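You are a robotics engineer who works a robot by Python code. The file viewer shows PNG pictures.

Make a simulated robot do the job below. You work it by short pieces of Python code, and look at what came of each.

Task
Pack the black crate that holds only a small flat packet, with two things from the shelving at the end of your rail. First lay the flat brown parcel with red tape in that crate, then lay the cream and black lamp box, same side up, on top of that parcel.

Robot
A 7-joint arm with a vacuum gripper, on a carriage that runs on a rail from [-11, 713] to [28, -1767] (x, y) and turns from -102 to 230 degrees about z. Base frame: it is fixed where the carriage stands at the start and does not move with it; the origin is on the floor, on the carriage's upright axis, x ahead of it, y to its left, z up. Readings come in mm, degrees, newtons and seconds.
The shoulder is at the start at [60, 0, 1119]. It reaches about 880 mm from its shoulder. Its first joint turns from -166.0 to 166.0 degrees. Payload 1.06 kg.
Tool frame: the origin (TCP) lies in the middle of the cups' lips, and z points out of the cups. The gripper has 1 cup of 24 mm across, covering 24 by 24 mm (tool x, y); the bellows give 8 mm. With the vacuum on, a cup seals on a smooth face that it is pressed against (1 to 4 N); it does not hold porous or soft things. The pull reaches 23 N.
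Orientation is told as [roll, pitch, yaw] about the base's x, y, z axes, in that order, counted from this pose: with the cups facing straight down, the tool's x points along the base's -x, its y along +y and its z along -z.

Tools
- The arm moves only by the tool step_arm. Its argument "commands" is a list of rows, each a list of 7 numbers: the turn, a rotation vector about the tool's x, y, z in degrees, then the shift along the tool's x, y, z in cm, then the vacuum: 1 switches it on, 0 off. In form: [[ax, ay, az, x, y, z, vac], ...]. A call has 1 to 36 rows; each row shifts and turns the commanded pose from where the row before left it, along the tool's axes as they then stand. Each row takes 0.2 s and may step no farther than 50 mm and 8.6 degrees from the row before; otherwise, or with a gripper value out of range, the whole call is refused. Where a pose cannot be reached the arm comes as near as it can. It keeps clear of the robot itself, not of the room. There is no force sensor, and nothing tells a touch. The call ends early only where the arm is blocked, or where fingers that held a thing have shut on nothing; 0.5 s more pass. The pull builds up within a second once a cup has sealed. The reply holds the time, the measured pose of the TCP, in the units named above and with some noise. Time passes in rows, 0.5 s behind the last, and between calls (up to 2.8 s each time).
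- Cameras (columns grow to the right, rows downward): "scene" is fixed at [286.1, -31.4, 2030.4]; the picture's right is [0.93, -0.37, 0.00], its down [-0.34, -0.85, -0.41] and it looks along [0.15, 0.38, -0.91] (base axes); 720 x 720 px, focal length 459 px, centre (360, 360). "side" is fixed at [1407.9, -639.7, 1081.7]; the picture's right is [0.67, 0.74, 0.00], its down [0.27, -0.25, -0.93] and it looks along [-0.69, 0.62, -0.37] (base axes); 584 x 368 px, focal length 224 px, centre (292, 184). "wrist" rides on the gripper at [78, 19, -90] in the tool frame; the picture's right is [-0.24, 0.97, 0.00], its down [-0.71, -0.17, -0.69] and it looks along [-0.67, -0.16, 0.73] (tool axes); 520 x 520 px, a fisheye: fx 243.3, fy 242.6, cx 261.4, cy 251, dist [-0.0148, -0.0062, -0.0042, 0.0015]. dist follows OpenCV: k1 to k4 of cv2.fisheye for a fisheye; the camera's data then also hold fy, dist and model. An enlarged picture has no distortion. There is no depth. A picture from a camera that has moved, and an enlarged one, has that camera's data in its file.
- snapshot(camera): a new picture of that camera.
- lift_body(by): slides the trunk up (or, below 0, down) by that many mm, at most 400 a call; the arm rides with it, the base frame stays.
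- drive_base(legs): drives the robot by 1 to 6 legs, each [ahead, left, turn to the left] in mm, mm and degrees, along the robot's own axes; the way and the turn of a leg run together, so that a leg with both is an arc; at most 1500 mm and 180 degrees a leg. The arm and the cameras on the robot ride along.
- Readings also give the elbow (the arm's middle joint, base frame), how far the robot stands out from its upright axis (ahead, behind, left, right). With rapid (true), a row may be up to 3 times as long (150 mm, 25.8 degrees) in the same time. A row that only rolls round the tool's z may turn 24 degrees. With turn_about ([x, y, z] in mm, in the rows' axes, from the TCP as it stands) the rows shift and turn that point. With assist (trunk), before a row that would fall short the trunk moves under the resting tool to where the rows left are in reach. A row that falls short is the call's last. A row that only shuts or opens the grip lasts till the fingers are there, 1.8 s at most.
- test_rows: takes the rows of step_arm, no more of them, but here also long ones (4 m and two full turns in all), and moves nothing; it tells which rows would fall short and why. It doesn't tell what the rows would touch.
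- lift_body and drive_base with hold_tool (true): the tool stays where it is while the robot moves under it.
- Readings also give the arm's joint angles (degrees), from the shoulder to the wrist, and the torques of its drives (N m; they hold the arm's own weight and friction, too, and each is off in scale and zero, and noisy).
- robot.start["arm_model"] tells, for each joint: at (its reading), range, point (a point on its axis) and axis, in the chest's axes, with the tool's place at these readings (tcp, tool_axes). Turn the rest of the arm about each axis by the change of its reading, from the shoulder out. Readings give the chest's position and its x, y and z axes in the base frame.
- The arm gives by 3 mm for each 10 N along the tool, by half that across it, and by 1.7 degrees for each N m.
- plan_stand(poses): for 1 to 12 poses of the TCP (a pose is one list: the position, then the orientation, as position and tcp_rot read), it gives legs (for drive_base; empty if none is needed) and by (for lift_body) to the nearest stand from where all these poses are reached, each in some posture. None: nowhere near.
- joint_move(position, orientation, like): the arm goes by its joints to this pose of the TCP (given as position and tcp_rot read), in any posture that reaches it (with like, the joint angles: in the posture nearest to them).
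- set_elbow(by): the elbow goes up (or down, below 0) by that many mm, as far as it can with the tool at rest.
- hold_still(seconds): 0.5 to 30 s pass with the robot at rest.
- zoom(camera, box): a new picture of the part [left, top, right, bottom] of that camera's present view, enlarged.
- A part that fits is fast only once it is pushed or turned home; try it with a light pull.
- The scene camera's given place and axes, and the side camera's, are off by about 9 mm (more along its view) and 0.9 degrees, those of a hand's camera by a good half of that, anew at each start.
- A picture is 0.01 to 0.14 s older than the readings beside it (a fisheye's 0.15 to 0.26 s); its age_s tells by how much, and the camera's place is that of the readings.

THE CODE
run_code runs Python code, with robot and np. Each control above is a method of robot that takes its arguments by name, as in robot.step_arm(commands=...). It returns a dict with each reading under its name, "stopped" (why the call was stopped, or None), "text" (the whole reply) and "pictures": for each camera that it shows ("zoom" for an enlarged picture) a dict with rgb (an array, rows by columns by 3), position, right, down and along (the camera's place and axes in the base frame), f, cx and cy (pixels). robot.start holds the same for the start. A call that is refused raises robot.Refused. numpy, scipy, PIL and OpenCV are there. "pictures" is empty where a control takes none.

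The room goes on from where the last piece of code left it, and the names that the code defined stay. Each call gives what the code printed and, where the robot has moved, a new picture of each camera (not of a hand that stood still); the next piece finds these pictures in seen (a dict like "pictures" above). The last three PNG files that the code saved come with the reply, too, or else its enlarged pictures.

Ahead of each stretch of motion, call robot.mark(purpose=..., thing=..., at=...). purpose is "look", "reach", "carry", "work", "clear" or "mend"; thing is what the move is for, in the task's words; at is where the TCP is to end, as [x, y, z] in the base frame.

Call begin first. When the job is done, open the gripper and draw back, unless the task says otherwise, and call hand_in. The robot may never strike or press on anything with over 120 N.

Request:
begin()

```text
The code runs in /workdir/runs/start0.
time: 0.0
position: [351.0, 1.4, 1341.8]
tcp_rot: [0.0, -0.1, -0.1]
joint angles: [-33.2, -16.6, -24.1, 95.5, -6.8, 99.6, 8.9]
joint torques: [0.11, -2.3, 1.65, -6.26, 0.0, -0.05, -0.04]
elbow: [15.3, -44.9, 1444.5]
trunk travel left (down, up): [-526.0, 64.0]
robot x, y, heading: [-0.1, -1.3, -0.1]
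stands out: [393.0, 223.0, 925.0, 1979.0]
chest position: [-0.5, -0.2, 1119.7]
chest axes: [[1.0, 0.0, 0.0], [0.0, 1.0, 0.0], [0.0, 0.0, 1.0]]
at 0 s; pictures: scene, wrist, side
```

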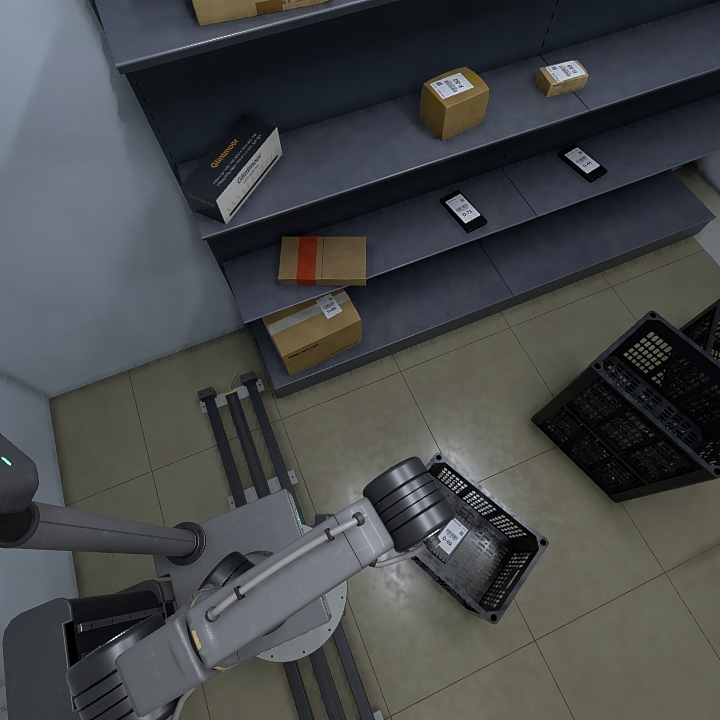

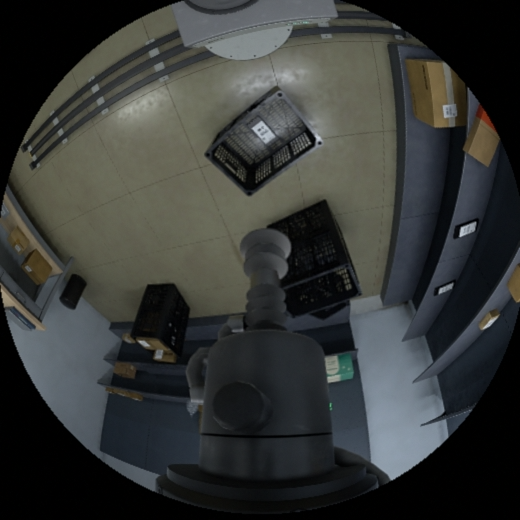

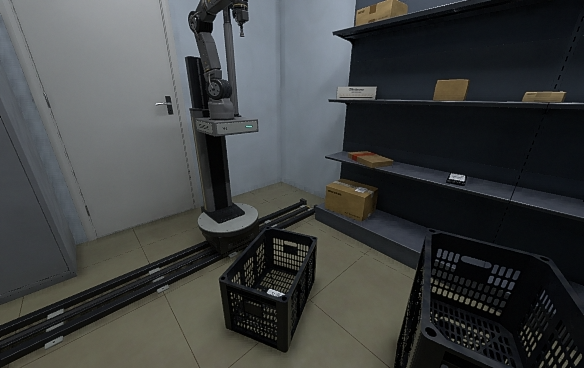

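```python
import json
S=robot.start
for k,v in S.items():
    if k not in('pictures',): print(k, v)
for c,p in S['pictures'].items():
    print(c,{k:(v if k!='rgb' else v.shape) for k,v in p.items()})
z1=robot.zoom(camera='scene',box=[170,100,310,240])
z2=robot.zoom(camera='scene',box=[250,200,390,340])
z3=robot.zoom(camera='scene',box=[390,440,580,630])
for z in (z1,z2,z3): print({k:(v if k!='rgb' else v.shape) for k,v in z['pictures']['zoom'].items()})
```

```text
stopped None
text time: 0.0
position: [351.0, 1.4, 1341.8]
tcp_rot: [0.0, -0.1, -0.1]
joint angles: [-33.2, -16.6, -24.1, 95.5, -6.8, 99.6, 8.9]
joint torques: [0.11, -2.3, 1.65, -6.26, 0.0, -0.05, -0.04]
elbow: [15.3, -44.9, 1444.5]
trunk travel left (down, up): [-526.0, 64.0]
robot x, y, heading: [-0.1, -1.3, -0.1]
stands out: [393.0, 223.0, 925.0, 1979.0]
chest position: [-0.5, -0.2, 1119.7]
chest axes: [[1.0, 0.0, 0.0], [0.0, 1.0, 0.0], [0.0, 0.0, 1.0]]
time 0.0
position [351.0, 1.4, 1341.8]
tcp_rot [0.0, -0.1, -0.1]
joint angles [-33.2, -16.6, -24.1, 95.5, -6.8, 99.6, 8.9]
joint torques [0.11, -2.3, 1.65, -6.26, 0.0, -0.05, -0.04]
elbow [15.3, -44.9, 1444.5]
trunk travel left (down, up) [-526.0, 64.0]
robot x, y, heading [-0.1, -1.3, -0.1]
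stands out [393.0, 223.0, 925.0, 1979.0]
chest position [-0.5, -0.2, 1119.7]
chest axes [[1.0, 0.0, 0.0], [0.0, 1.0, 0.0], [0.0, 0.0, 1.0]]
arm_model {'at': [-33.22, -16.56, -24.08, 95.54, -6.78, 99.58, 8.89], 'range': [[-164.0, 164.0], [-84.0, 118.0], [-147.0, 147.0], [2.0, 147.0], [-164.0, 164.0], [-115.0, 115.0], [-172.0, 172.0]], 'point': [[60.0, 0.0, -163.7], [60.0, 0.0, 0.0], [36.3, -15.5, 95.3], [16.3, -46.6, 327.2], [119.4, -34.9, 382.0], [349.7, 1.1, 421.3], [349.7, 1.1, 351.3]], 'axis': [[0.0, 0.0, -1.0], [-0.5478, 0.8366, 0.0], [-0.2385, -0.1561, 0.9585], [-0.1729, 0.978, 0.1163], [0.9742, 0.1524, 0.1664], [-0.1546, 0.988, 0.0], [0.0, 0.0, -1.0]], 'slides': [False, False, False, False, False, False, False], 'tcp': [349.7, 1.1, 223.3], 'tool_axes': [[-1.0, 0.0, 0.0], [0.0, 1.0, 0.0], [0.0, 0.0, -1.0]]}
scene {'position': array([ 286.1,  -31.4, 2030.4]), 'right': array([ 0.928 , -0.3726,  0.    ]), 'down': array([-0.3403, -0.8476, -0.407 ]), 'along': array([ 0.1517,  0.3777, -0.9134]), 'f': 459.1, 'cx': 360.0, 'cy': 360.0, 'age_s': 0.11, 'rgb': (720, 720, 3)}
wrist {'position': array([ 271.5,   19. , 1430.8]), 'right': array([2.351e-01, 9.720e-01, 3.000e-04]), 'down': array([ 0.7073, -0.1713,  0.6858]), 'along': array([ 0.6666, -0.1611, -0.7277]), 'f': 243.3, 'cx': 261.4, 'cy': 251.0, 'fy': 242.6, 'dist': array([-0.0148, -0.0062, -0.0042,  0.0015]), 'model': 'fisheye', 'age_s': 0.201, 'rgb': (520, 520, 3)}
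side {'position': array([1407.9, -639.7, 1081.7]), 'right': array([0.6704, 0.742 , 0.    ]), 'down': array([ 0.2717, -0.2454, -0.9306]), 'along': array([-0.6905,  0.6238, -0.3661]), 'f': 224.4, 'cx': 292.0, 'cy': 184.0, 'age_s': 0.11, 'rgb': (368, 584, 3)}
{'position': array([ 286.1,  -31.4, 2030.4]), 'right': array([ 0.928 , -0.3726,  0.    ]), 'down': array([-0.3403, -0.8476, -0.407 ]), 'along': array([ 0.1517,  0.3777, -0.9134]), 'f': 2361.3, 'cx': 977.1, 'cy': 1337.1, 'age_s': 0.11, 'rgb': (720, 720, 3)}
{'position': array([ 286.1,  -31.4, 2030.4]), 'right': array([ 0.928 , -0.3726,  0.    ]), 'down': array([-0.3403, -0.8476, -0.407 ]), 'along': array([ 0.1517,  0.3777, -0.9134]), 'f': 2361.3, 'cx': 565.7, 'cy': 822.9, 'age_s': 0.11, 'rgb': (720, 720, 3)}
{'position': array([ 286.1,  -31.4, 2030.4]), 'right': array([ 0.928 , -0.3726,  0.    ]), 'down': array([-0.3403, -0.8476, -0.407 ]), 'along': array([ 0.1517,  0.3777, -0.9134]), 'f': 1739.9, 'cx': -113.7, 'cy': -303.2, 'age_s': 0.11, 'rgb': (720, 720, 3)}
at 0 s; pictures: 002_zoom.png, 003_zoom.png, 004_zoom.png
```

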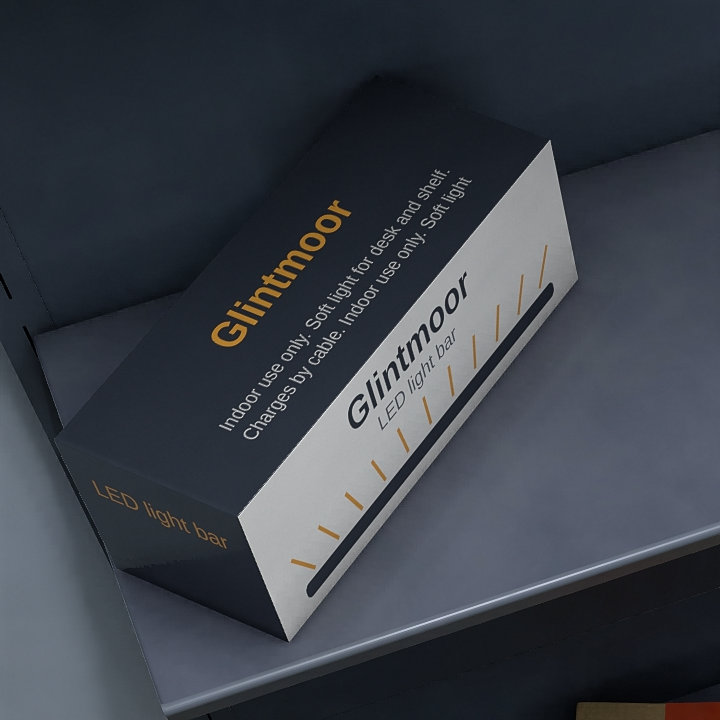

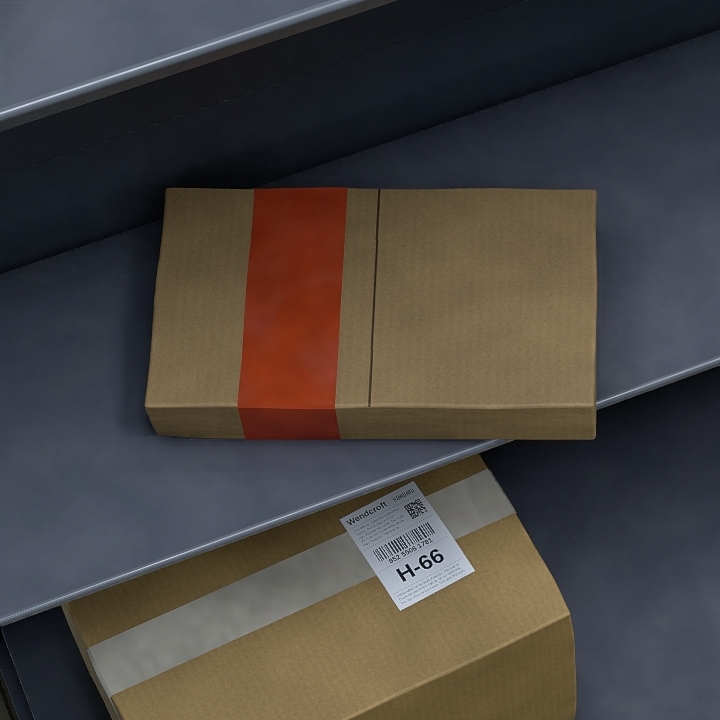

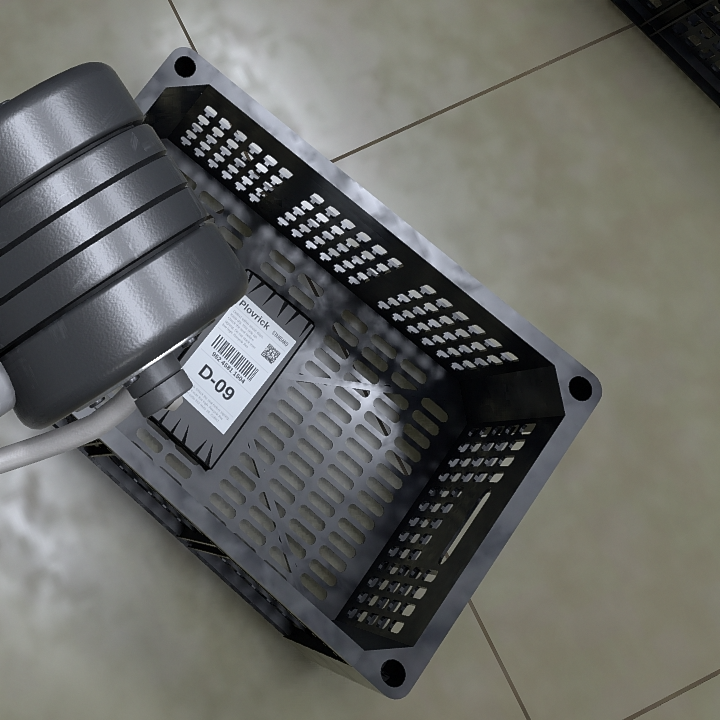

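```python
Z={}
Z['s_lamp']=z1['pictures']['zoom'];Z['s_par']=z2['pictures']['zoom'];Z['s_crate']=z3['pictures']['zoom']
Z['d_lamp']=robot.zoom(camera='side',box=[320,65,400,125])['pictures']['zoom']
Z['d_par']=robot.zoom(camera='side',box=[320,130,410,190])['pictures']['zoom']
Z['d_crate']=robot.zoom(camera='side',box=[195,215,345,360])['pictures']['zoom']
for n in ('d_lamp','d_par','d_crate'): print({k:(v if k!='rgb' else v.shape) for k,v in Z[n].items()})
```

```text
{'position': array([1407.9, -639.7, 1081.7]), 'right': array([0.6704, 0.742 , 0.    ]), 'down': array([ 0.2717, -0.2454, -0.9306]), 'along': array([-0.6905,  0.6238, -0.3661]), 'f': 1376.5, 'cx': -125.1, 'cy': 729.9, 'age_s': 0.11, 'rgb': (368, 584, 3)}
{'position': array([1407.9, -639.7, 1081.7]), 'right': array([0.6704, 0.742 , 0.    ]), 'down': array([ 0.2717, -0.2454, -0.9306]), 'along': array([-0.6905,  0.6238, -0.3661]), 'f': 1376.5, 'cx': -155.7, 'cy': 331.2, 'age_s': 0.11, 'rgb': (368, 584, 3)}
{'position': array([1407.9, -639.7, 1081.7]), 'right': array([0.6704, 0.742 , 0.    ]), 'down': array([ 0.2717, -0.2454, -0.9306]), 'along': array([-0.6905,  0.6238, -0.3661]), 'f': 569.6, 'cx': 347.8, 'cy': -78.7, 'age_s': 0.11, 'rgb': (368, 584, 3)}
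at 0 s; pictures: 005_zoom.png, 006_zoom.png, 007_zoom.png
```

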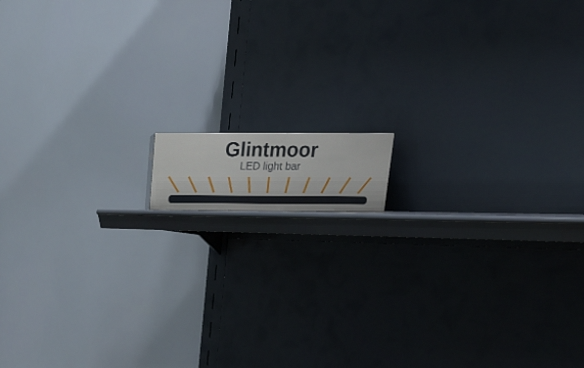

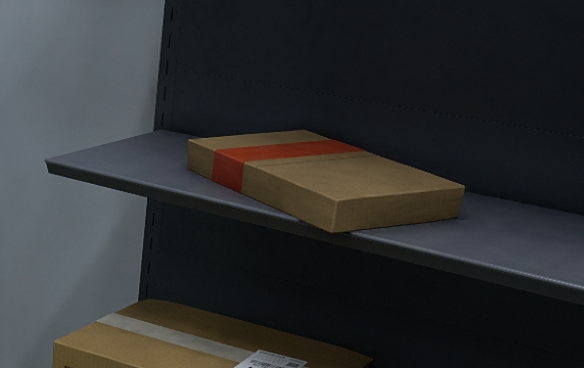

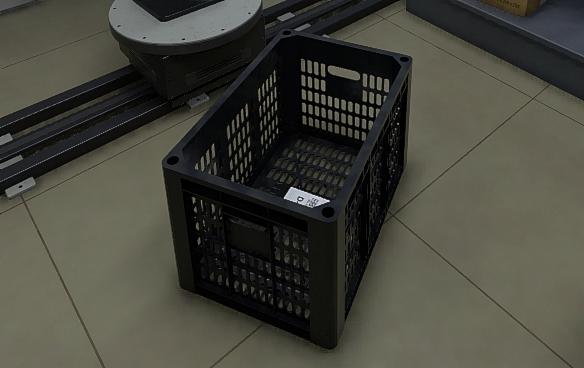

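```python
import cv2
from PIL import Image
np.set_printoptions(precision=1,suppress=True,linewidth=160)
def ray(p,uv):
    u,v=uv
    if p.get('model')=='fisheye':
        x=(u-p['cx'])/p['f'];y=(v-p['cy'])/p['fy'];td=np.hypot(x,y);t=td;k=p['dist']
        for i in range(20): t=td/(1+k[0]*t**2+k[1]*t**4+k[2]*t**6+k[3]*t**8)
        d=np.array([np.sin(t)*x/td,np.sin(t)*y/td,np.cos(t)])
    else:
        d=np.array([(u-p['cx'])/p['f'],(v-p['cy'])/p['f'],1.])
    d=d[0]*np.array(p['right'])+d[1]*np.array(p['down'])+d[2]*np.array(p['along'])
    return np.array(p['position'],float),d/np.linalg.norm(d)
def proj(p,X):
    d=np.array(X,float)-p['position'];x,y,z=d@p['right'],d@p['down'],d@p['along']
    if p.get('model')=='fisheye':
        r=np.hypot(x,y);t=np.arctan2(r,z);k=p['dist'];td=t*(1+k[0]*t**2+k[1]*t**4+k[2]*t**6+k[3]*t**8)
        return np.array([p['cx']+p['f']*td*x/r,p['cy']+p['fy']*td*y/r])
    return np.array([p['cx']+p['f']*x/z,p['cy']+p['f']*y/z])
def tri(*obs):
    A=np.zeros((3,3));b=np.zeros(3);rs=[ray(p,uv) for p,uv in obs]
    for o,d in rs:
        M=np.eye(3)-np.outer(d,d);A+=M;b+=M@o
    X=np.linalg.solve(A,b)
    return X,np.array([np.linalg.norm(np.cross(X-o,d)) for o,d in rs])
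def onz(p,uv,z):
    o,d=ray(p,uv);return o+d*(z-o[2])/d[2]
print('lamp')
print(tri((Z['s_lamp'],(238,517)),(Z['d_lamp'],(156,133))))
print(tri((Z['s_lamp'],(551,140)),(Z['d_lamp'],(394,133))))
print('shelf2 corner',tri((Z['s_lamp'],(163,708)),(Z['d_lamp'],(97,210))))
print('parcel')
print(tri((Z['s_par'],(146,405)),(Z['d_par'],(188,140))))
print(tri((Z['s_par'],(596,405)),(Z['d_par'],(337,201))))
print(tri((Z['s_par'],(596,190)),(Z['d_par'],(465,186))))
print(tri((Z['s_par'],(166,188)),(Z['d_par'],(304,130))))
print('crate')
print(tri((Z['s_crate'],(185,66)),(Z['d_crate'],(404,59))))
print(tri((Z['s_crate'],(580,388)),(Z['d_crate'],(328,212))))
print(tri((Z['s_crate'],(393,673)),(Z['d_crate'],(173,160))))
Z['w_crate']=robot.zoom(camera='wrist',box=[195,72,335,212])['pictures']['zoom']
Z['w_par']=robot.zoom(camera='wrist',box=[380,30,520,190])['pictures']['zoom']
Z['w_c2']=robot.zoom(camera='wrist',box=[100,190,380,400])['pictures']['zoom']
```

```text
lamp
(array([ 261.1,  869.2, 1146.8]), array([2., 2.]))
(array([ 478.5, 1056.8, 1147. ]), array([4.1, 4.1]))
shelf2 corner (array([ 190.4,  850.8, 1057. ]), array([3., 3.]))
parcel
(array([359.8, 945.1, 640. ]), array([5.6, 5.6]))
(array([649.9, 826.7, 639.8]), array([7.5, 7.5]))
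(array([720.1, 999.4, 640.4]), array([7.2, 7.2]))
(array([ 431. , 1120.8,  638.8]), array([5.5, 5.5]))
crate
(array([689.7, 191.5, 318.7]), array([7.9, 7.9]))
(array([ 894.6, -208.2,  326. ]), array([7.5, 7.5]))
(array([ 629.1, -343.2,  327. ]), array([4.3, 4.3]))
at 0 s; pictures: 008_zoom.png, 009_zoom.png, 010_zoom.png
```

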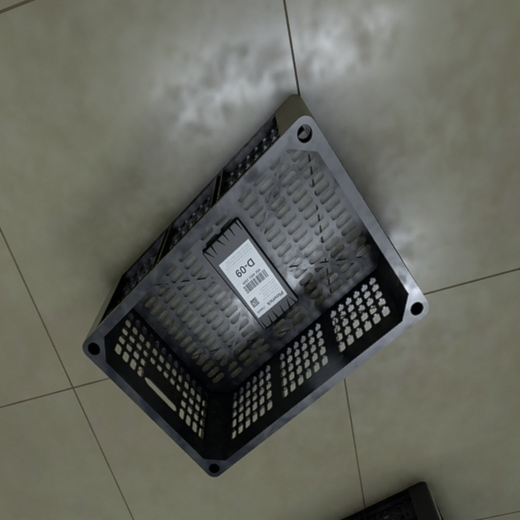

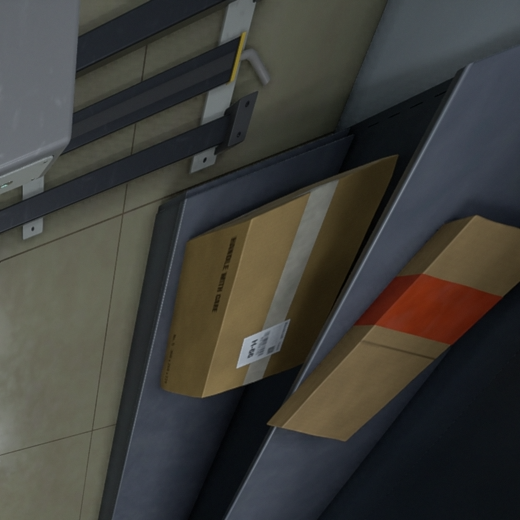

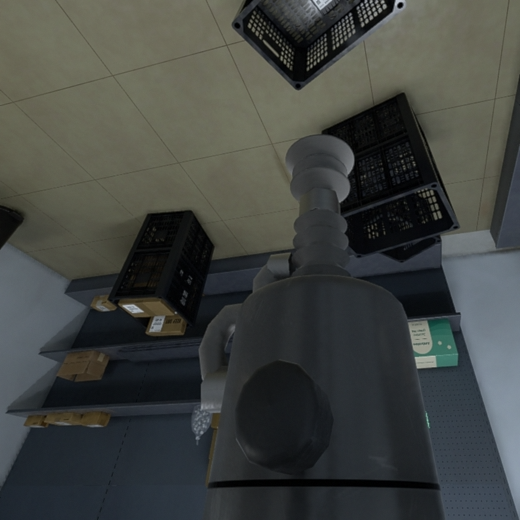

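```python
Z['d_hand']=robot.zoom(camera='side',box=[190,0,285,60])['pictures']['zoom']
Z['d_robot']=robot.zoom(camera='side',box=[120,0,340,140])['pictures']['zoom']
Z['d_shelf']=robot.zoom(camera='side',box=[300,0,500,126])['pictures']['zoom']
```

```text
at 0 s; pictures: 011_zoom.png, 012_zoom.png, 013_zoom.png
```

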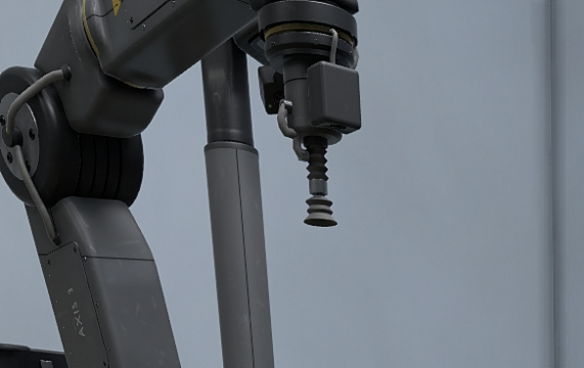

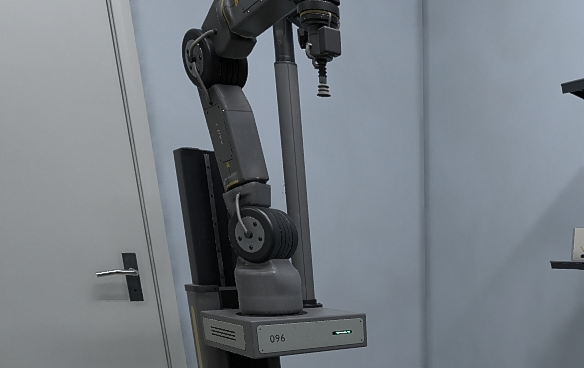

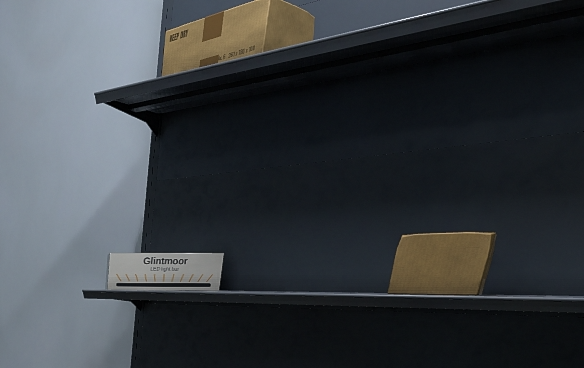

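```python
Z['s_top']=robot.zoom(camera='scene',box=[70,0,310,240])['pictures']['zoom']
Z['s_low']=robot.zoom(camera='scene',box=[180,220,420,460])['pictures']['zoom']
Z['s_floor']=robot.zoom(camera='scene',box=[380,290,720,680])['pictures']['zoom']
```

```text
at 0 s; pictures: 014_zoom.png, 015_zoom.png, 016_zoom.png
```

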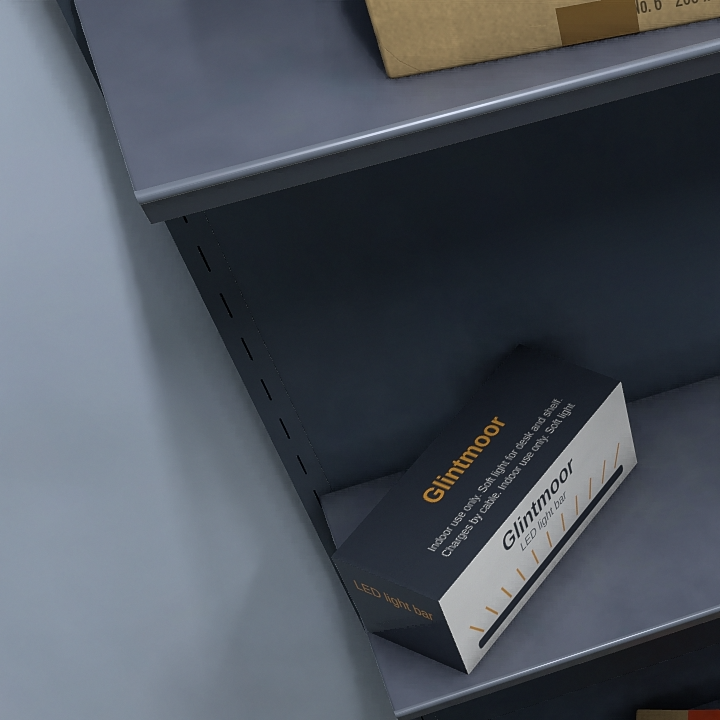

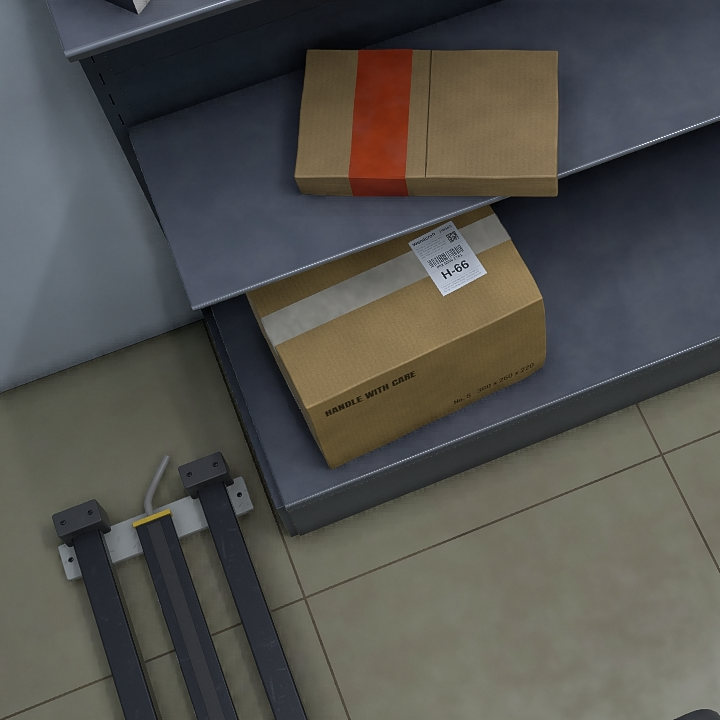

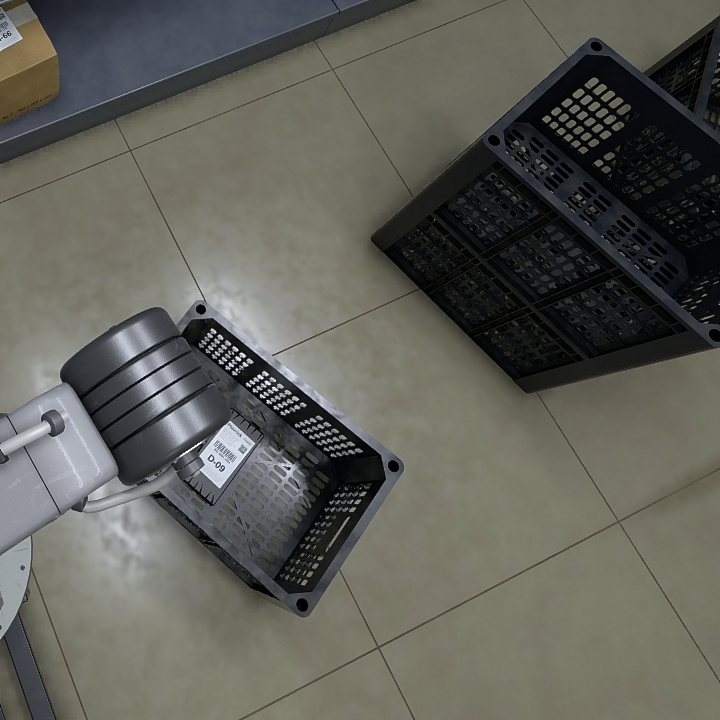

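```python
Z['d_low']=robot.zoom(camera='side',box=[270,145,440,275])['pictures']['zoom']
Z['w_floor']=robot.zoom(camera='wrist',box=[170,20,420,260])['pictures']['zoom']
Z['s_robot']=robot.zoom(camera='scene',box=[0,360,360,720])['pictures']['zoom']
```

```text
at 0 s; pictures: 017_zoom.png, 018_zoom.png, 019_zoom.png
```

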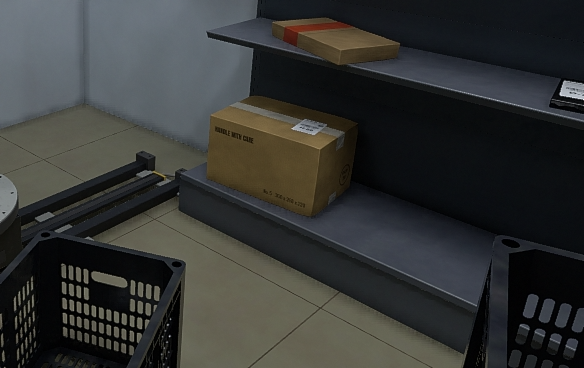

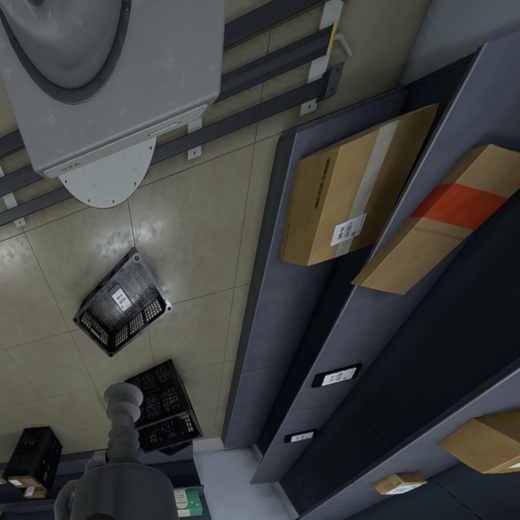

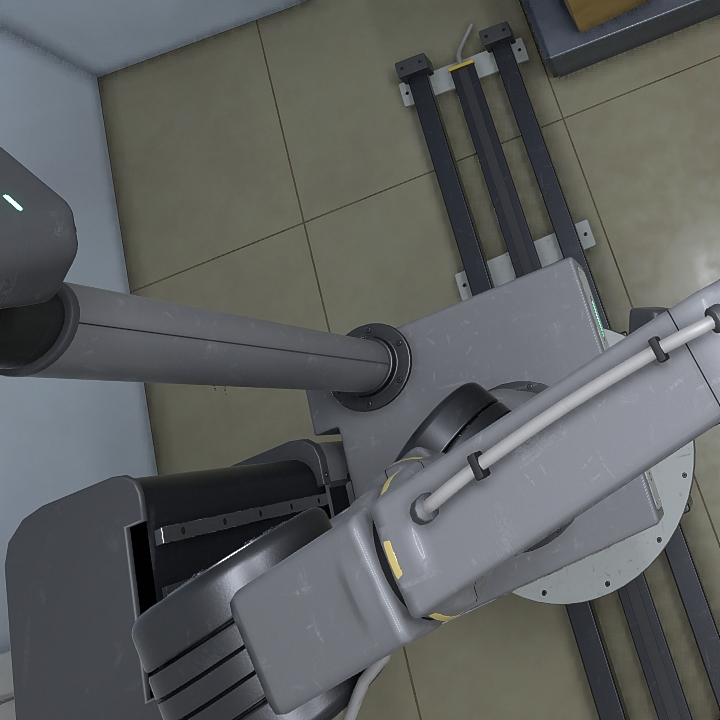

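```python
from scipy.spatial.transform import Rotation as Rot
from scipy.optimize import least_squares
pts={
'A':[('s_crate',185,66),('d_crate',404,59),('w_crate',417,308)],
'B':[('s_crate',580,388),('d_crate',328,212),('w_crate',214,468)],
'C':[('s_crate',393,673),('d_crate',173,160),('w_crate',94,348)],
'D':[('d_crate',287,32.5),('w_crate',305,133)],
'T1':[('s_low',305,597),('d_low',155,219),('w_par',123,213)],
'T2':[('s_low',662,454),('d_low',324,305),('w_par',93,430)],
'T3':[('s_floor',378,647),('w_c2',115,75)],
'T4':[('s_floor',619,521),('w_c2',180,162)],
'P1':[('s_par',146,405),('d_par',188,140),('w_par',476,215)],
'P2':[('s_par',596,405),('d_par',337,201),('w_par',345,441)],
'P2b':[('s_par',595,439),('d_par',332,233),('w_par',268,424)],
'P3':[('s_par',596,190),('d_par',465,186)],
'P4':[('s_par',166,188),('d_par',304,130)],
'L1':[('s_lamp',238,517),('d_lamp',156,133)],
'L2':[('s_lamp',551,140),('d_lamp',394,133)],
'S1':[('s_low',193,306),('d_par',45,160)],
'S1b':[('s_low',130,128),('d_par',160,130)],
'S2':[('s_lamp',163,708),('d_lamp',97,210)],
'S3':[('s_top',134,193),('d_shelf',94,94)],
'S3u':[('s_top',151,223),('d_shelf',96,103)],
'TCP':[('d_hand',321,222.5)],
}
camof={'s':0,'d':1,'w':2}
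def corr(p,c):
    q=dict(p);R=Rot.from_rotvec(np.radians(c[3:6])).as_matrix()
    q['position']=p['position']+c[:3]
    for k in('right','down','along'): q[k]=R@p[k]
    return q
names=list(pts)
X0=[]
for n in names:
    if len(pts[n])>1:
        X,e=tri(*[(Z[a],(u,v)) for a,u,v in pts[n]]);print(n,X,e)
    else: X=np.array([350,1,1342.])
    X0.append(X)
def res(x):
    C=x[:18].reshape(3,6);X=x[18:].reshape(-1,3);r=[]
    for n,P in zip(names,X):
        for a,u,v in pts[n]:
            p=corr(Z[a],C[camof[a[0]]]);r+=list((proj(p,P)-(u,v))/1.2)
        if n[0]=='T' and n!='TCP': r.append(P[2]/0.5)
        if n=='TCP': r+=list((P-[350,1.2,1342.3])/1.5)
    zc=[X[names.index(n)][2] for n in 'ABCD'];r+=list((zc-np.mean(zc))/0.5)
    zc=[X[names.index(n)][2] for n in ('P1','P2','P3','P4')];r+=list((zc-np.mean(zc))/1.)
    for i,s in enumerate((1,1,.55)):
        r+=list(C[i,:3]/(7*s))+list(C[i,3:]/(0.6*s))
    return np.array(r)
sol=least_squares(res,np.r_[np.zeros(18),np.ravel(X0)],loss='soft_l1')
CC=sol.x[:18].reshape(3,6);XX=dict(zip(names,sol.x[18:].reshape(-1,3)))
print(np.round(CC,2).tolist())
for n in names: print(n,XX[n],[np.round(proj(corr(Z[a],CC[camof[a[0]]]),XX[n])-(u,v),1).tolist() for a,u,v in pts[n]])
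```

```text
A [682.6 200.7 310. ] [14.2  8.5 11.8]
B [ 887.9 -201.   311.8] [15.2  8.8 12.9]
C [ 619.4 -337.8  313.9] [14.1  6.6 13.6]
D [403.9  68.  305. ] [3.6 3.6]
T1 [164.3 674.   -5.2] [16.2  7.2 16.8]
T2 [767.2 688.5  -3.7] [16.9  3.8 15.9]
T3 [ 475.3 -279.7 1042.1] [62.6 62.6]
T4 [ 736.3 -305.8  998.7] [114.6 114.6]
P1 [354.1 953.  641.1] [10.1  7.5 11.6]
P2 [649.9 846.4 679.4] [32.4 49.2 77.4]
P2b [645.1 833.8 600.7] [10.3  8.8 10.8]
P3 [720.1 999.4 640.4] [7.2 7.2]
P4 [ 431.  1120.8  638.8] [5.5 5.5]
L1 [ 261.1  869.2 1146.8] [2. 2.]
L2 [ 478.5 1056.8 1147. ] [4.1 4.1]
S1 [194.5 845.7 597.5] [6. 6.]
S1b [ 191.4 1121.   597.2] [6. 6.]
S2 [ 190.4  850.8 1057. ] [3. 3.]
S3 [ 184.8  860.  1511.1] [2.6 2.6]
S3u [ 186.8  865.2 1491.4] [0.9 0.9]
[[-2.89, -0.54, 3.67, 0.21, 0.68, -0.17], [-0.0, -0.32, 0.22, 0.4, -0.0, 0.06], [-0.61, -2.93, -0.94, -0.15, -0.04, 0.02]]
A [673.7 203.2 311.6] [[-0.2, 0.4], [0.4, -0.1], [0.3, 0.3]]
B [ 878.5 -199.   311.5] [[-0.2, 0.2], [0.6, -0.5], [-0.7, 0.8]]
C [ 609.3 -336.5  311.6] [[-0.3, -0.5], [-0.1, 0.5], [-1.3, 0.3]]
D [405.2  65.4 311.6] [[-0.3, 0.5], [0.2, -0.0]]
T1 [154.5 677.4  -0. ] [[-0.3, 0.1], [-0.6, -0.7], [0.4, 1.0]]
T2 [757.5 688.1   0. ] [[-0.3, -1.0], [-3.2, 1.0], [-0.3, 1.2]]
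T3 [ 776.3 -518.5    0. ] [[0.6, 0.4], [110.6, -29.2]]
T4 [1379.  -508.5    0. ] [[0.4, 0.3], [91.0, -16.7]]
P1 [347.4 954.9 645.4] [[0.3, 0.4], [0.3, 0.3], [0.7, -0.0]]
P2 [638.5 834.8 645.2] [[-0.0, -0.1], [0.5, -1.2], [-62.2, -13.3]]
P2b [637.5 834.  604.4] [[0.2, -0.3], [-0.3, 0.0], [-0.4, -0.6]]
P3 [ 709.5 1007.3  645.4] [[0.1, -0.1], [-0.2, 0.2]]
P4 [ 419.3 1130.1  645.4] [[0.1, -0.2], [-0.3, 0.4]]
L1 [ 252.1  872.1 1156.3] [[0.2, -0.4], [-1.2, 0.4]]
L2 [ 471.  1058.6 1156.6] [[0.1, -0.1], [-0.3, 0.2]]
S1 [180.2 857.1 602.4] [[-0.3, 0.8], [1.1, -0.3]]
S1b [ 178.2 1132.5  604.3] [[-0.3, 0.7], [0.9, -0.3]]
S2 [ 180.6  856.  1066.3] [[-0.0, 0.1], [0.2, -0.1]]
S3 [ 180.6  860.1 1522.3] [[-0.1, 0.2], [1.1, -0.5]]
S3u [ 181.3  863.7 1502.2] [[0.0, -0.1], [-0.3, 0.1]]
TCP [ 350.2    1.6 1342.2] [[-0.2, -0.0]]
at 0 s; pictures: none, as the robot has not moved
```

```python
pts['P2']=pts['P2'][:2];pts['P3'].append(('w_par',345,441))
pts['T3']=[('s_floor',378,647),('w_c2',227,45)];pts['T4']=[('s_floor',619,521),('w_c2',272,144)]
sol=least_squares(res,sol.x,loss='soft_l1')
CC=sol.x[:18].reshape(3,6);XX=dict(zip(names,sol.x[18:].reshape(-1,3)))
print(np.round(CC,2).tolist())
for n in names: print(n,XX[n],[np.round(proj(corr(Z[a],CC[camof[a[0]]]),XX[n])-(u,v),1).tolist() for a,u,v in pts[n]])
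K={a:corr(p,CC[camof[a[0]]]) for a,p in Z.items()}
def ang(v): return np.degrees(np.arctan2(v[1],v[0]))
n=np.linalg.norm
P=[XX[k] for k in('P1','P2','P3','P4')]
print('parcel',np.mean(P,0),n(P[1]-P[0]),n(P[2]-P[3]),n(P[2]-P[1]),n(P[3]-P[0]),ang(P[1]-P[0]),ang(P[2]-P[3]),ang(P[2]-P[1]),ang(P[3]-P[0]))
zp=P[0][2]
print('seam',onz(K['s_par'],(379,189),zp),onz(K['s_par'],(370,406),zp))
print('tape',[onz(K['s_par'],uv,zp) for uv in[(255,188),(347,188),(335,406),(238,406)]])
zl=XX['L1'][2]
L=[onz(K['s_lamp'],uv,zl) for uv in[(238,517),(551,140),(376,72),(55,438)]]
print('lamp',L,np.mean(L,0),n(L[1]-L[0]),n(L[2]-L[3]),n(L[2]-L[1]),n(L[3]-L[0]),ang(L[1]-L[0]),ang(L[2]-L[3]),ang(L[2]-L[1]),ang(L[3]-L[0]))
for z in (1055,1060,1065,1070): print(z,onz(K['s_lamp'],(289,642),z),onz(K['s_lamp'],(578,279),z))
Cr=[XX[k] for k in 'ABCD']
print('crate',np.mean(Cr,0),n(Cr[1]-Cr[0]),n(Cr[2]-Cr[3]),n(Cr[2]-Cr[1]),n(Cr[3]-Cr[0]),ang(Cr[1]-Cr[0]),ang(Cr[2]-Cr[3]),ang(Cr[1]-Cr[2]),ang(Cr[0]-Cr[3]))
print('packet',tri((K['s_crate'],(315,322)),(K['w_crate'],(265,330))),tri((K['s_crate'],(209,471)),(K['w_crate'],(203,251))))
print('label',tri((K['s_crate'],(309,321)),(K['w_crate'],(260,317))),tri((K['s_crate'],(223,434)),(K['w_crate'],(219,266))))
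print('qr',tri((K['s_crate'],(270,354)),(K['w_crate'],(255,302))))
print('shelf edges',onz(K['s_low'],(719,118),603),onz(K['s_lamp'],(719,523),1066),onz(K['s_top'],(719,42),1522))
```

```text
[[0.66, -3.93, 0.39, 0.21, 0.69, -0.1], [0.25, 0.07, 1.55, 0.31, -0.02, 0.1], [-1.26, -1.1, 0.65, -0.39, -0.19, -0.03]]
A [675.5 199.5 314. ] [[-0.0, 0.2], [0.4, -0.3], [0.1, 0.1]]
B [ 880.1 -201.3  314. ] [[0.1, 0.3], [0.7, -0.5], [-0.1, -0.0]]
C [ 611.8 -338.7  314. ] [[-0.2, -0.3], [-0.1, 0.6], [-0.4, 0.0]]
D [407.5  62.2 314. ] [[-0.3, 0.2], [0.2, 0.0]]
T1 [157.3 672.5  -0. ] [[0.0, 0.1], [-0.5, -0.4], [0.5, 0.4]]
T2 [759.  683.9   0. ] [[-0.2, -0.9], [-2.9, 1.5], [-0.1, 0.6]]
T3 [ 778.6 -519.3   -0. ] [[0.0, -0.1], [-0.4, -0.0]]
T4 [1380.3 -508.9   -0. ] [[-0.1, -0.0], [-0.1, 0.2]]
P1 [349.2 949.9 644.9] [[-0.1, 0.1], [0.3, 0.2], [0.0, -0.1]]
P2 [639.9 829.9 644.6] [[-0.1, 0.3], [0.4, -0.8]]
P2b [638.9 829.1 604.5] [[0.1, -0.4], [-0.3, -0.0], [-1.1, -0.6]]
P3 [ 710.7 1002.   644.9] [[0.3, 0.1], [-0.1, 0.3], [0.5, -0.3]]
P4 [ 420.9 1124.6  644.9] [[0.1, -0.2], [-0.3, 0.2]]
L1 [ 254.4  867.2 1154.5] [[0.2, -0.4], [-1.4, 0.5]]
L2 [ 472.8 1053.6 1154.7] [[0.0, -0.1], [-0.2, 0.1]]
S1 [182.6 851.8 602.1] [[-0.3, 0.8], [1.0, -0.3]]
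S1b [ 180.2 1127.   603.4] [[-0.3, 0.7], [0.9, -0.3]]
S2 [ 183.1  851.  1064.7] [[-0.0, 0.0], [0.0, -0.0]]
S3 [ 183.   855.8 1519.4] [[-0.1, 0.2], [1.1, -0.5]]
S3u [ 183.7  859.5 1499.4] [[0.0, -0.1], [-0.3, 0.2]]
TCP [ 350.1    1.5 1342.1] [[-0.2, -0.1]]
parcel [530.2 976.6 644.8] 314.48527224040004 314.64853578311613 186.1152872831695 188.8509824206339 -22.431844920648558 -22.93001513174462 67.65272970244257 67.6975042608691
seam [ 564.6 1063.7  644.9] [494.  889.3 644.9]
tape [array([ 481.1, 1099.3,  644.9]), array([ 543.3, 1073.5,  644.9]), array([471.3, 898.6, 644.9]), array([408.6, 924.6, 644.9])]
lamp [array([ 254.3,  866.9, 1154.5]), array([ 472.8, 1053.7, 1154.5]), array([ 401.9, 1139.4, 1154.5]), array([ 183.7,  950.9, 1154.5])] [ 328.2 1002.7 1154.5] 287.43704559702604 288.37451593744953 111.20466230879732 109.72944078399853 40.53253786426061 40.82340983602035 129.5991763767998 130.0742295395634
1055 [ 253.7  876.5 1055. ] [ 474.  1065.2 1055. ]
1060 [ 253.9  871.8 1060. ] [ 473.  1059.5 1060. ]
1065 [ 254.   867.2 1065. ] [ 472.1 1053.9 1065. ]
1070 [ 254.2  862.5 1070. ] [ 471.1 1048.3 1070. ]
crate [643.7 -69.6 314. ] 449.9971354217832 449.94861185553634 301.47540159547106 301.1227077292696 -62.95422262561849 -62.99914118255941 27.11835685323347 27.127701090865653
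packet (array([747.8, -64.8,  31.4]), array([1., 1.])) (array([ 581.3, -154.5,    3.8]), array([0.8, 0.8]))
label (array([ 770.4,  -70.8, -110.9]), array([9.7, 9.7])) (array([ 603.5, -125.7,   50.5]), array([0.4, 0.4]))
qr (array([688.2, -74.1,  34. ]), array([0.6, 0.6]))
shelf edges [870.6 859.  603. ] [ 486.   855.6 1066. ] [ 539.3  853.2 1522. ]
at 0 s; pictures: none, as the robot has not moved
```

```python
def zm(name,cam,box):
    Z[name]=robot.zoom(camera=cam,box=box)['pictures']['zoom'];K[name]=corr(Z[name],CC[camof[name[0]]]);return K[name]
zm('w_pk','wrist',[238,106,288,156])
zm('s_pk','scene',[400,480,520,600])
zm('d_body','side',[130,90,330,270])
```

```text
at 0 s; pictures: 020_zoom.png, 021_zoom.png, 022_zoom.png
```

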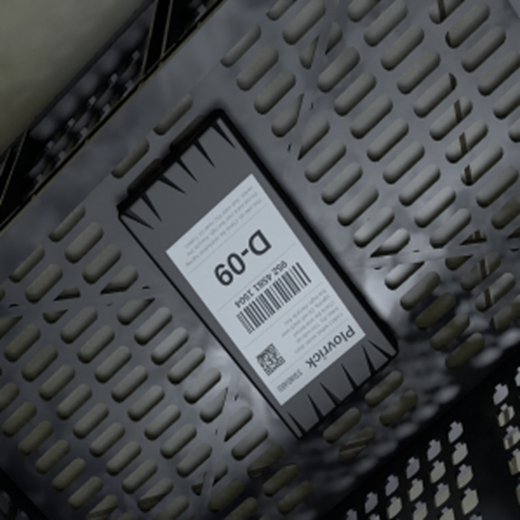

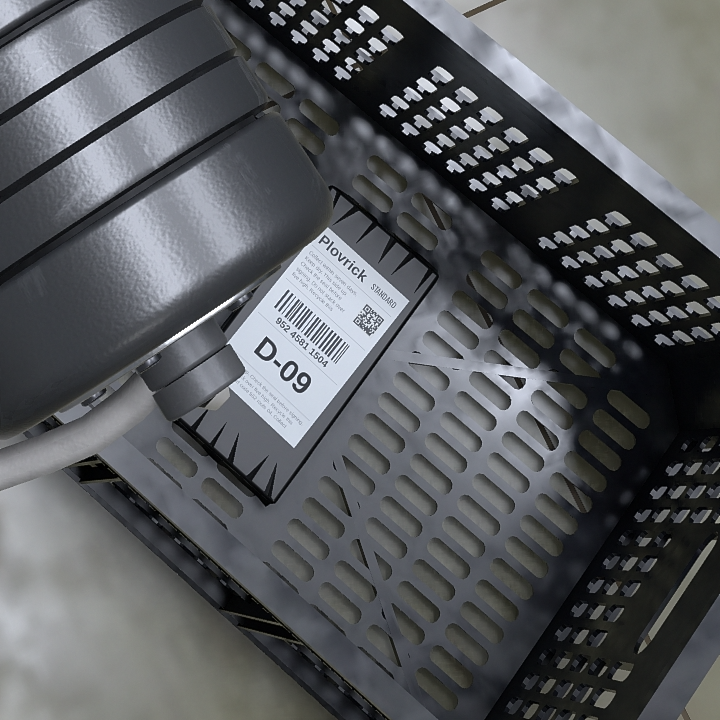

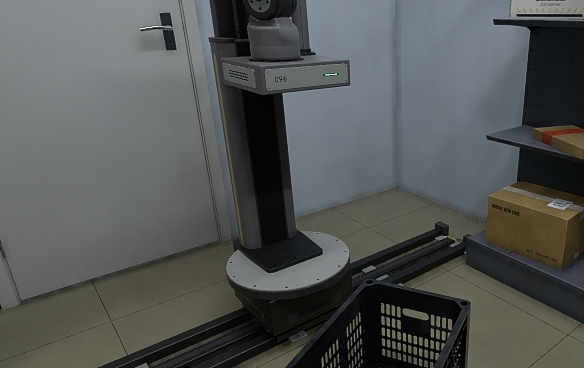

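```python
for nm,a,b in [('qr',(368,321),(270,360)),('lab1',(411,289),(280,406)),('lab2',(294,448),(166,251)),('c1',(438,275),(301,438)),('c2',(274,503),(119,213))]:
    print(nm,tri((K['s_pk'],a),(K['w_pk'],b)))
print('side label corner',tri((K['w_pk'],(251,173)),(K['d_crate'],(291,187))), tri((K['w_pk'],(166,251)),(K['d_crate'],(284,198))))
cc=np.mean(Cr,0);ca=np.radians(-62.95);eu=np.array([np.cos(ca),np.sin(ca),0]);ev=np.array([-np.sin(ca),np.cos(ca),0])
def cf(X): return np.array([(X-cc)@eu,(X-cc)@ev,X[2]])
PK=[onz(K['w_pk'],uv,28) for uv in[(301,438),(119,213),(223,111),(399,351)]]
print('packet',PK,np.mean(PK,0),[cf(x) for x in PK],cf(np.mean(PK,0)))
print('rim inner',[cf(onz(K['s_crate'],uv,314)) for uv in[(208,84),(553,364),(565,415),(368,650),(325,617),(166,87)]])
print('rim outer',[cf(onz(K['s_crate'],uv,314)) for uv in[(400,218),(500,555),(250,583)]])
print('chest',[onz(K['s_robot'],uv,955) for uv in[(576,258),(662,522),(305,392),(372,367)]])
print('chest side',tri((K['s_robot'],(576,258)),(K['d_body'],(349,61))))
print('back',onz(K['s_lamp'],(33,335),1065),onz(K['s_lamp'],(719,131),1065),onz(K['s_par'],(0,273),603),onz(K['s_par'],(719,32),603))
print(robot.plan_stand(poses=[[650,-90,68,0,0,0]])['text'])
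print(robot.plan_stand(poses=[[545,970,640,0,0,40],[545,970,690,0,0,40]])['text'])
print(robot.plan_stand(poses=[[328,1003,1150,0,0,60],[328,1003,1190,0,0,60]])['text'])
```

```text
qr (array([686.5, -74.4,  42.6]), array([0.4, 0.4]))
lab1 (array([723.3, -71.3,  31.1]), array([4., 4.]))
lab2 (array([ 606.7, -127.2,   32.5]), array([0.3, 0.3]))
c1 (array([747.9, -66.1,  25.1]), array([0.7, 0.7]))
c2 (array([ 582.6, -153.9,   10.4]), array([0., 0.]))
side label corner (array([575.9, -61.1,  30.6]), array([0.2, 0.2])) (array([ 606.4, -115.3,   58. ]), array([10.6, 10.6]))
packet [array([747.2, -65.3,  28. ]), array([ 578.7, -151.7,   28. ]), array([538.3, -70.4,  28. ]), array([706.4,  13.4,  28. ])] [642.6 -68.5  28. ] [array([43.3, 94.1, 28. ]), array([ 43.6, -95.2,  28. ]), array([-47.3, -94.3,  28. ]), array([-45.4,  93.5,  28. ])] [-1.5 -0.5 28. ]
rim inner [array([-197.6,  151.5,  314. ]), array([195. , 152.4, 314. ]), array([226.6, 122.4, 314. ]), array([ 199.3, -150.4,  314. ]), array([ 156.6, -154. ,  314. ]), array([-226.9,  122.3,  314. ])]
rim outer [array([ 15.9, 168.6, 314. ]), array([244.7, -13.1, 314. ]), array([  91.7, -175.3,  314. ])]
chest [array([180.4, 176.5, 955. ]), array([ 179.3, -106.9,  955. ]), array([-136.7,  152.7,  955. ]), array([-63.3, 150.2, 955. ])]
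chest side (array([179.6, 178.3, 946.2]), array([0.1, 0.1]))
back [ 178.9 1130.9 1065. ] [ 584.2 1134.  1065. ] [ 286.7 1132.1  603. ] [ 869.4 1137.9  603. ]
legs: None
by: None
legs: [[-11.2, 710.1, 0.0]]
by: -200.0
legs: [[-9.7, 615.2, 0.0]]
by: 0.0
at 0 s; pictures: scene, wrist, side
```

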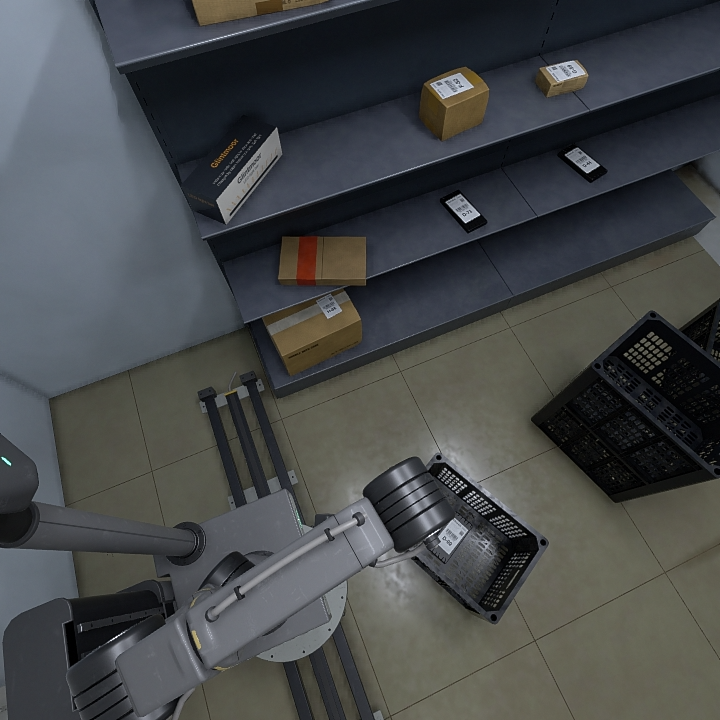

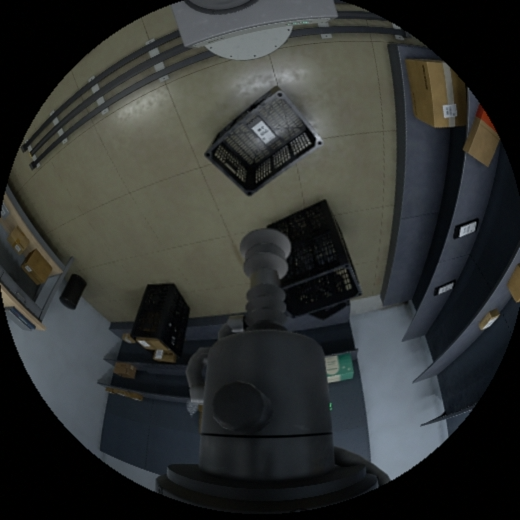

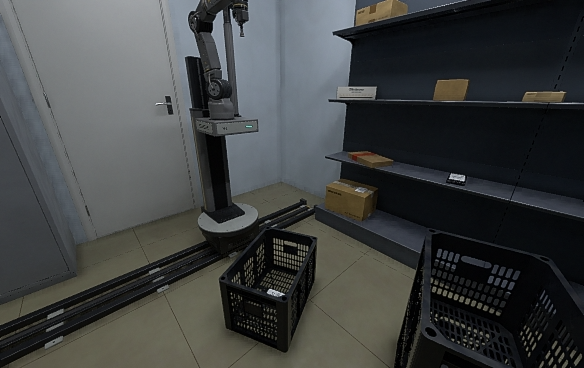

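```python
R0=np.diag([-1.,1,-1])
def Rof(rpy): return Rot.from_euler('xyz',rpy,degrees=True).as_matrix()@R0
def rpyof(R): return Rot.from_matrix(R@R0.T).as_euler('xyz',degrees=True)
def rows_from(p,R,poses,vac):
    rows=[];p=np.array(p,float)
    for i,(q,Q) in enumerate(poses):
        v=vac[i] if hasattr(vac,'__len__') else vac
        rows.append([float(x) for x in np.r_[np.degrees(Rot.from_matrix(R.T@Q).as_rotvec()),R.T@(np.array(q)-p)/10]]+[int(v)]);p=np.array(q,float);R=Q
    return rows
p0=np.array(S['position']);Rc=Rof(S['tcp_rot'])
for x in (610,625,640,650,660):
    t=robot.test_rows(commands=rows_from(p0,Rc,[([x,0,1100],Rof([0,0,0])),([x,0,592],Rof([0,0,0]))],0));print(x,t['text'])
for P_ in ([643,-69,70],[630,-75,70],[620,-80,70],[600,-90,70],[643,-69,160]):
    print(P_,robot.plan_stand(poses=[P_+[0,0,0]])['text'])
```

```text
610 every row is in reach
625 every row is in reach
640 every row is in reach
650 every row is in reach
660 every row is in reach
[643, -69, 70] legs: None
by: None
[630, -75, 70] legs: None
by: None
[620, -80, 70] legs: None
by: None
[600, -90, 70] legs: [[0.9, -59.6, 0.0]]
by: -500.0
[643, -69, 160] legs: []
by: -500.0
at 0 s; pictures: scene, wrist, side
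```

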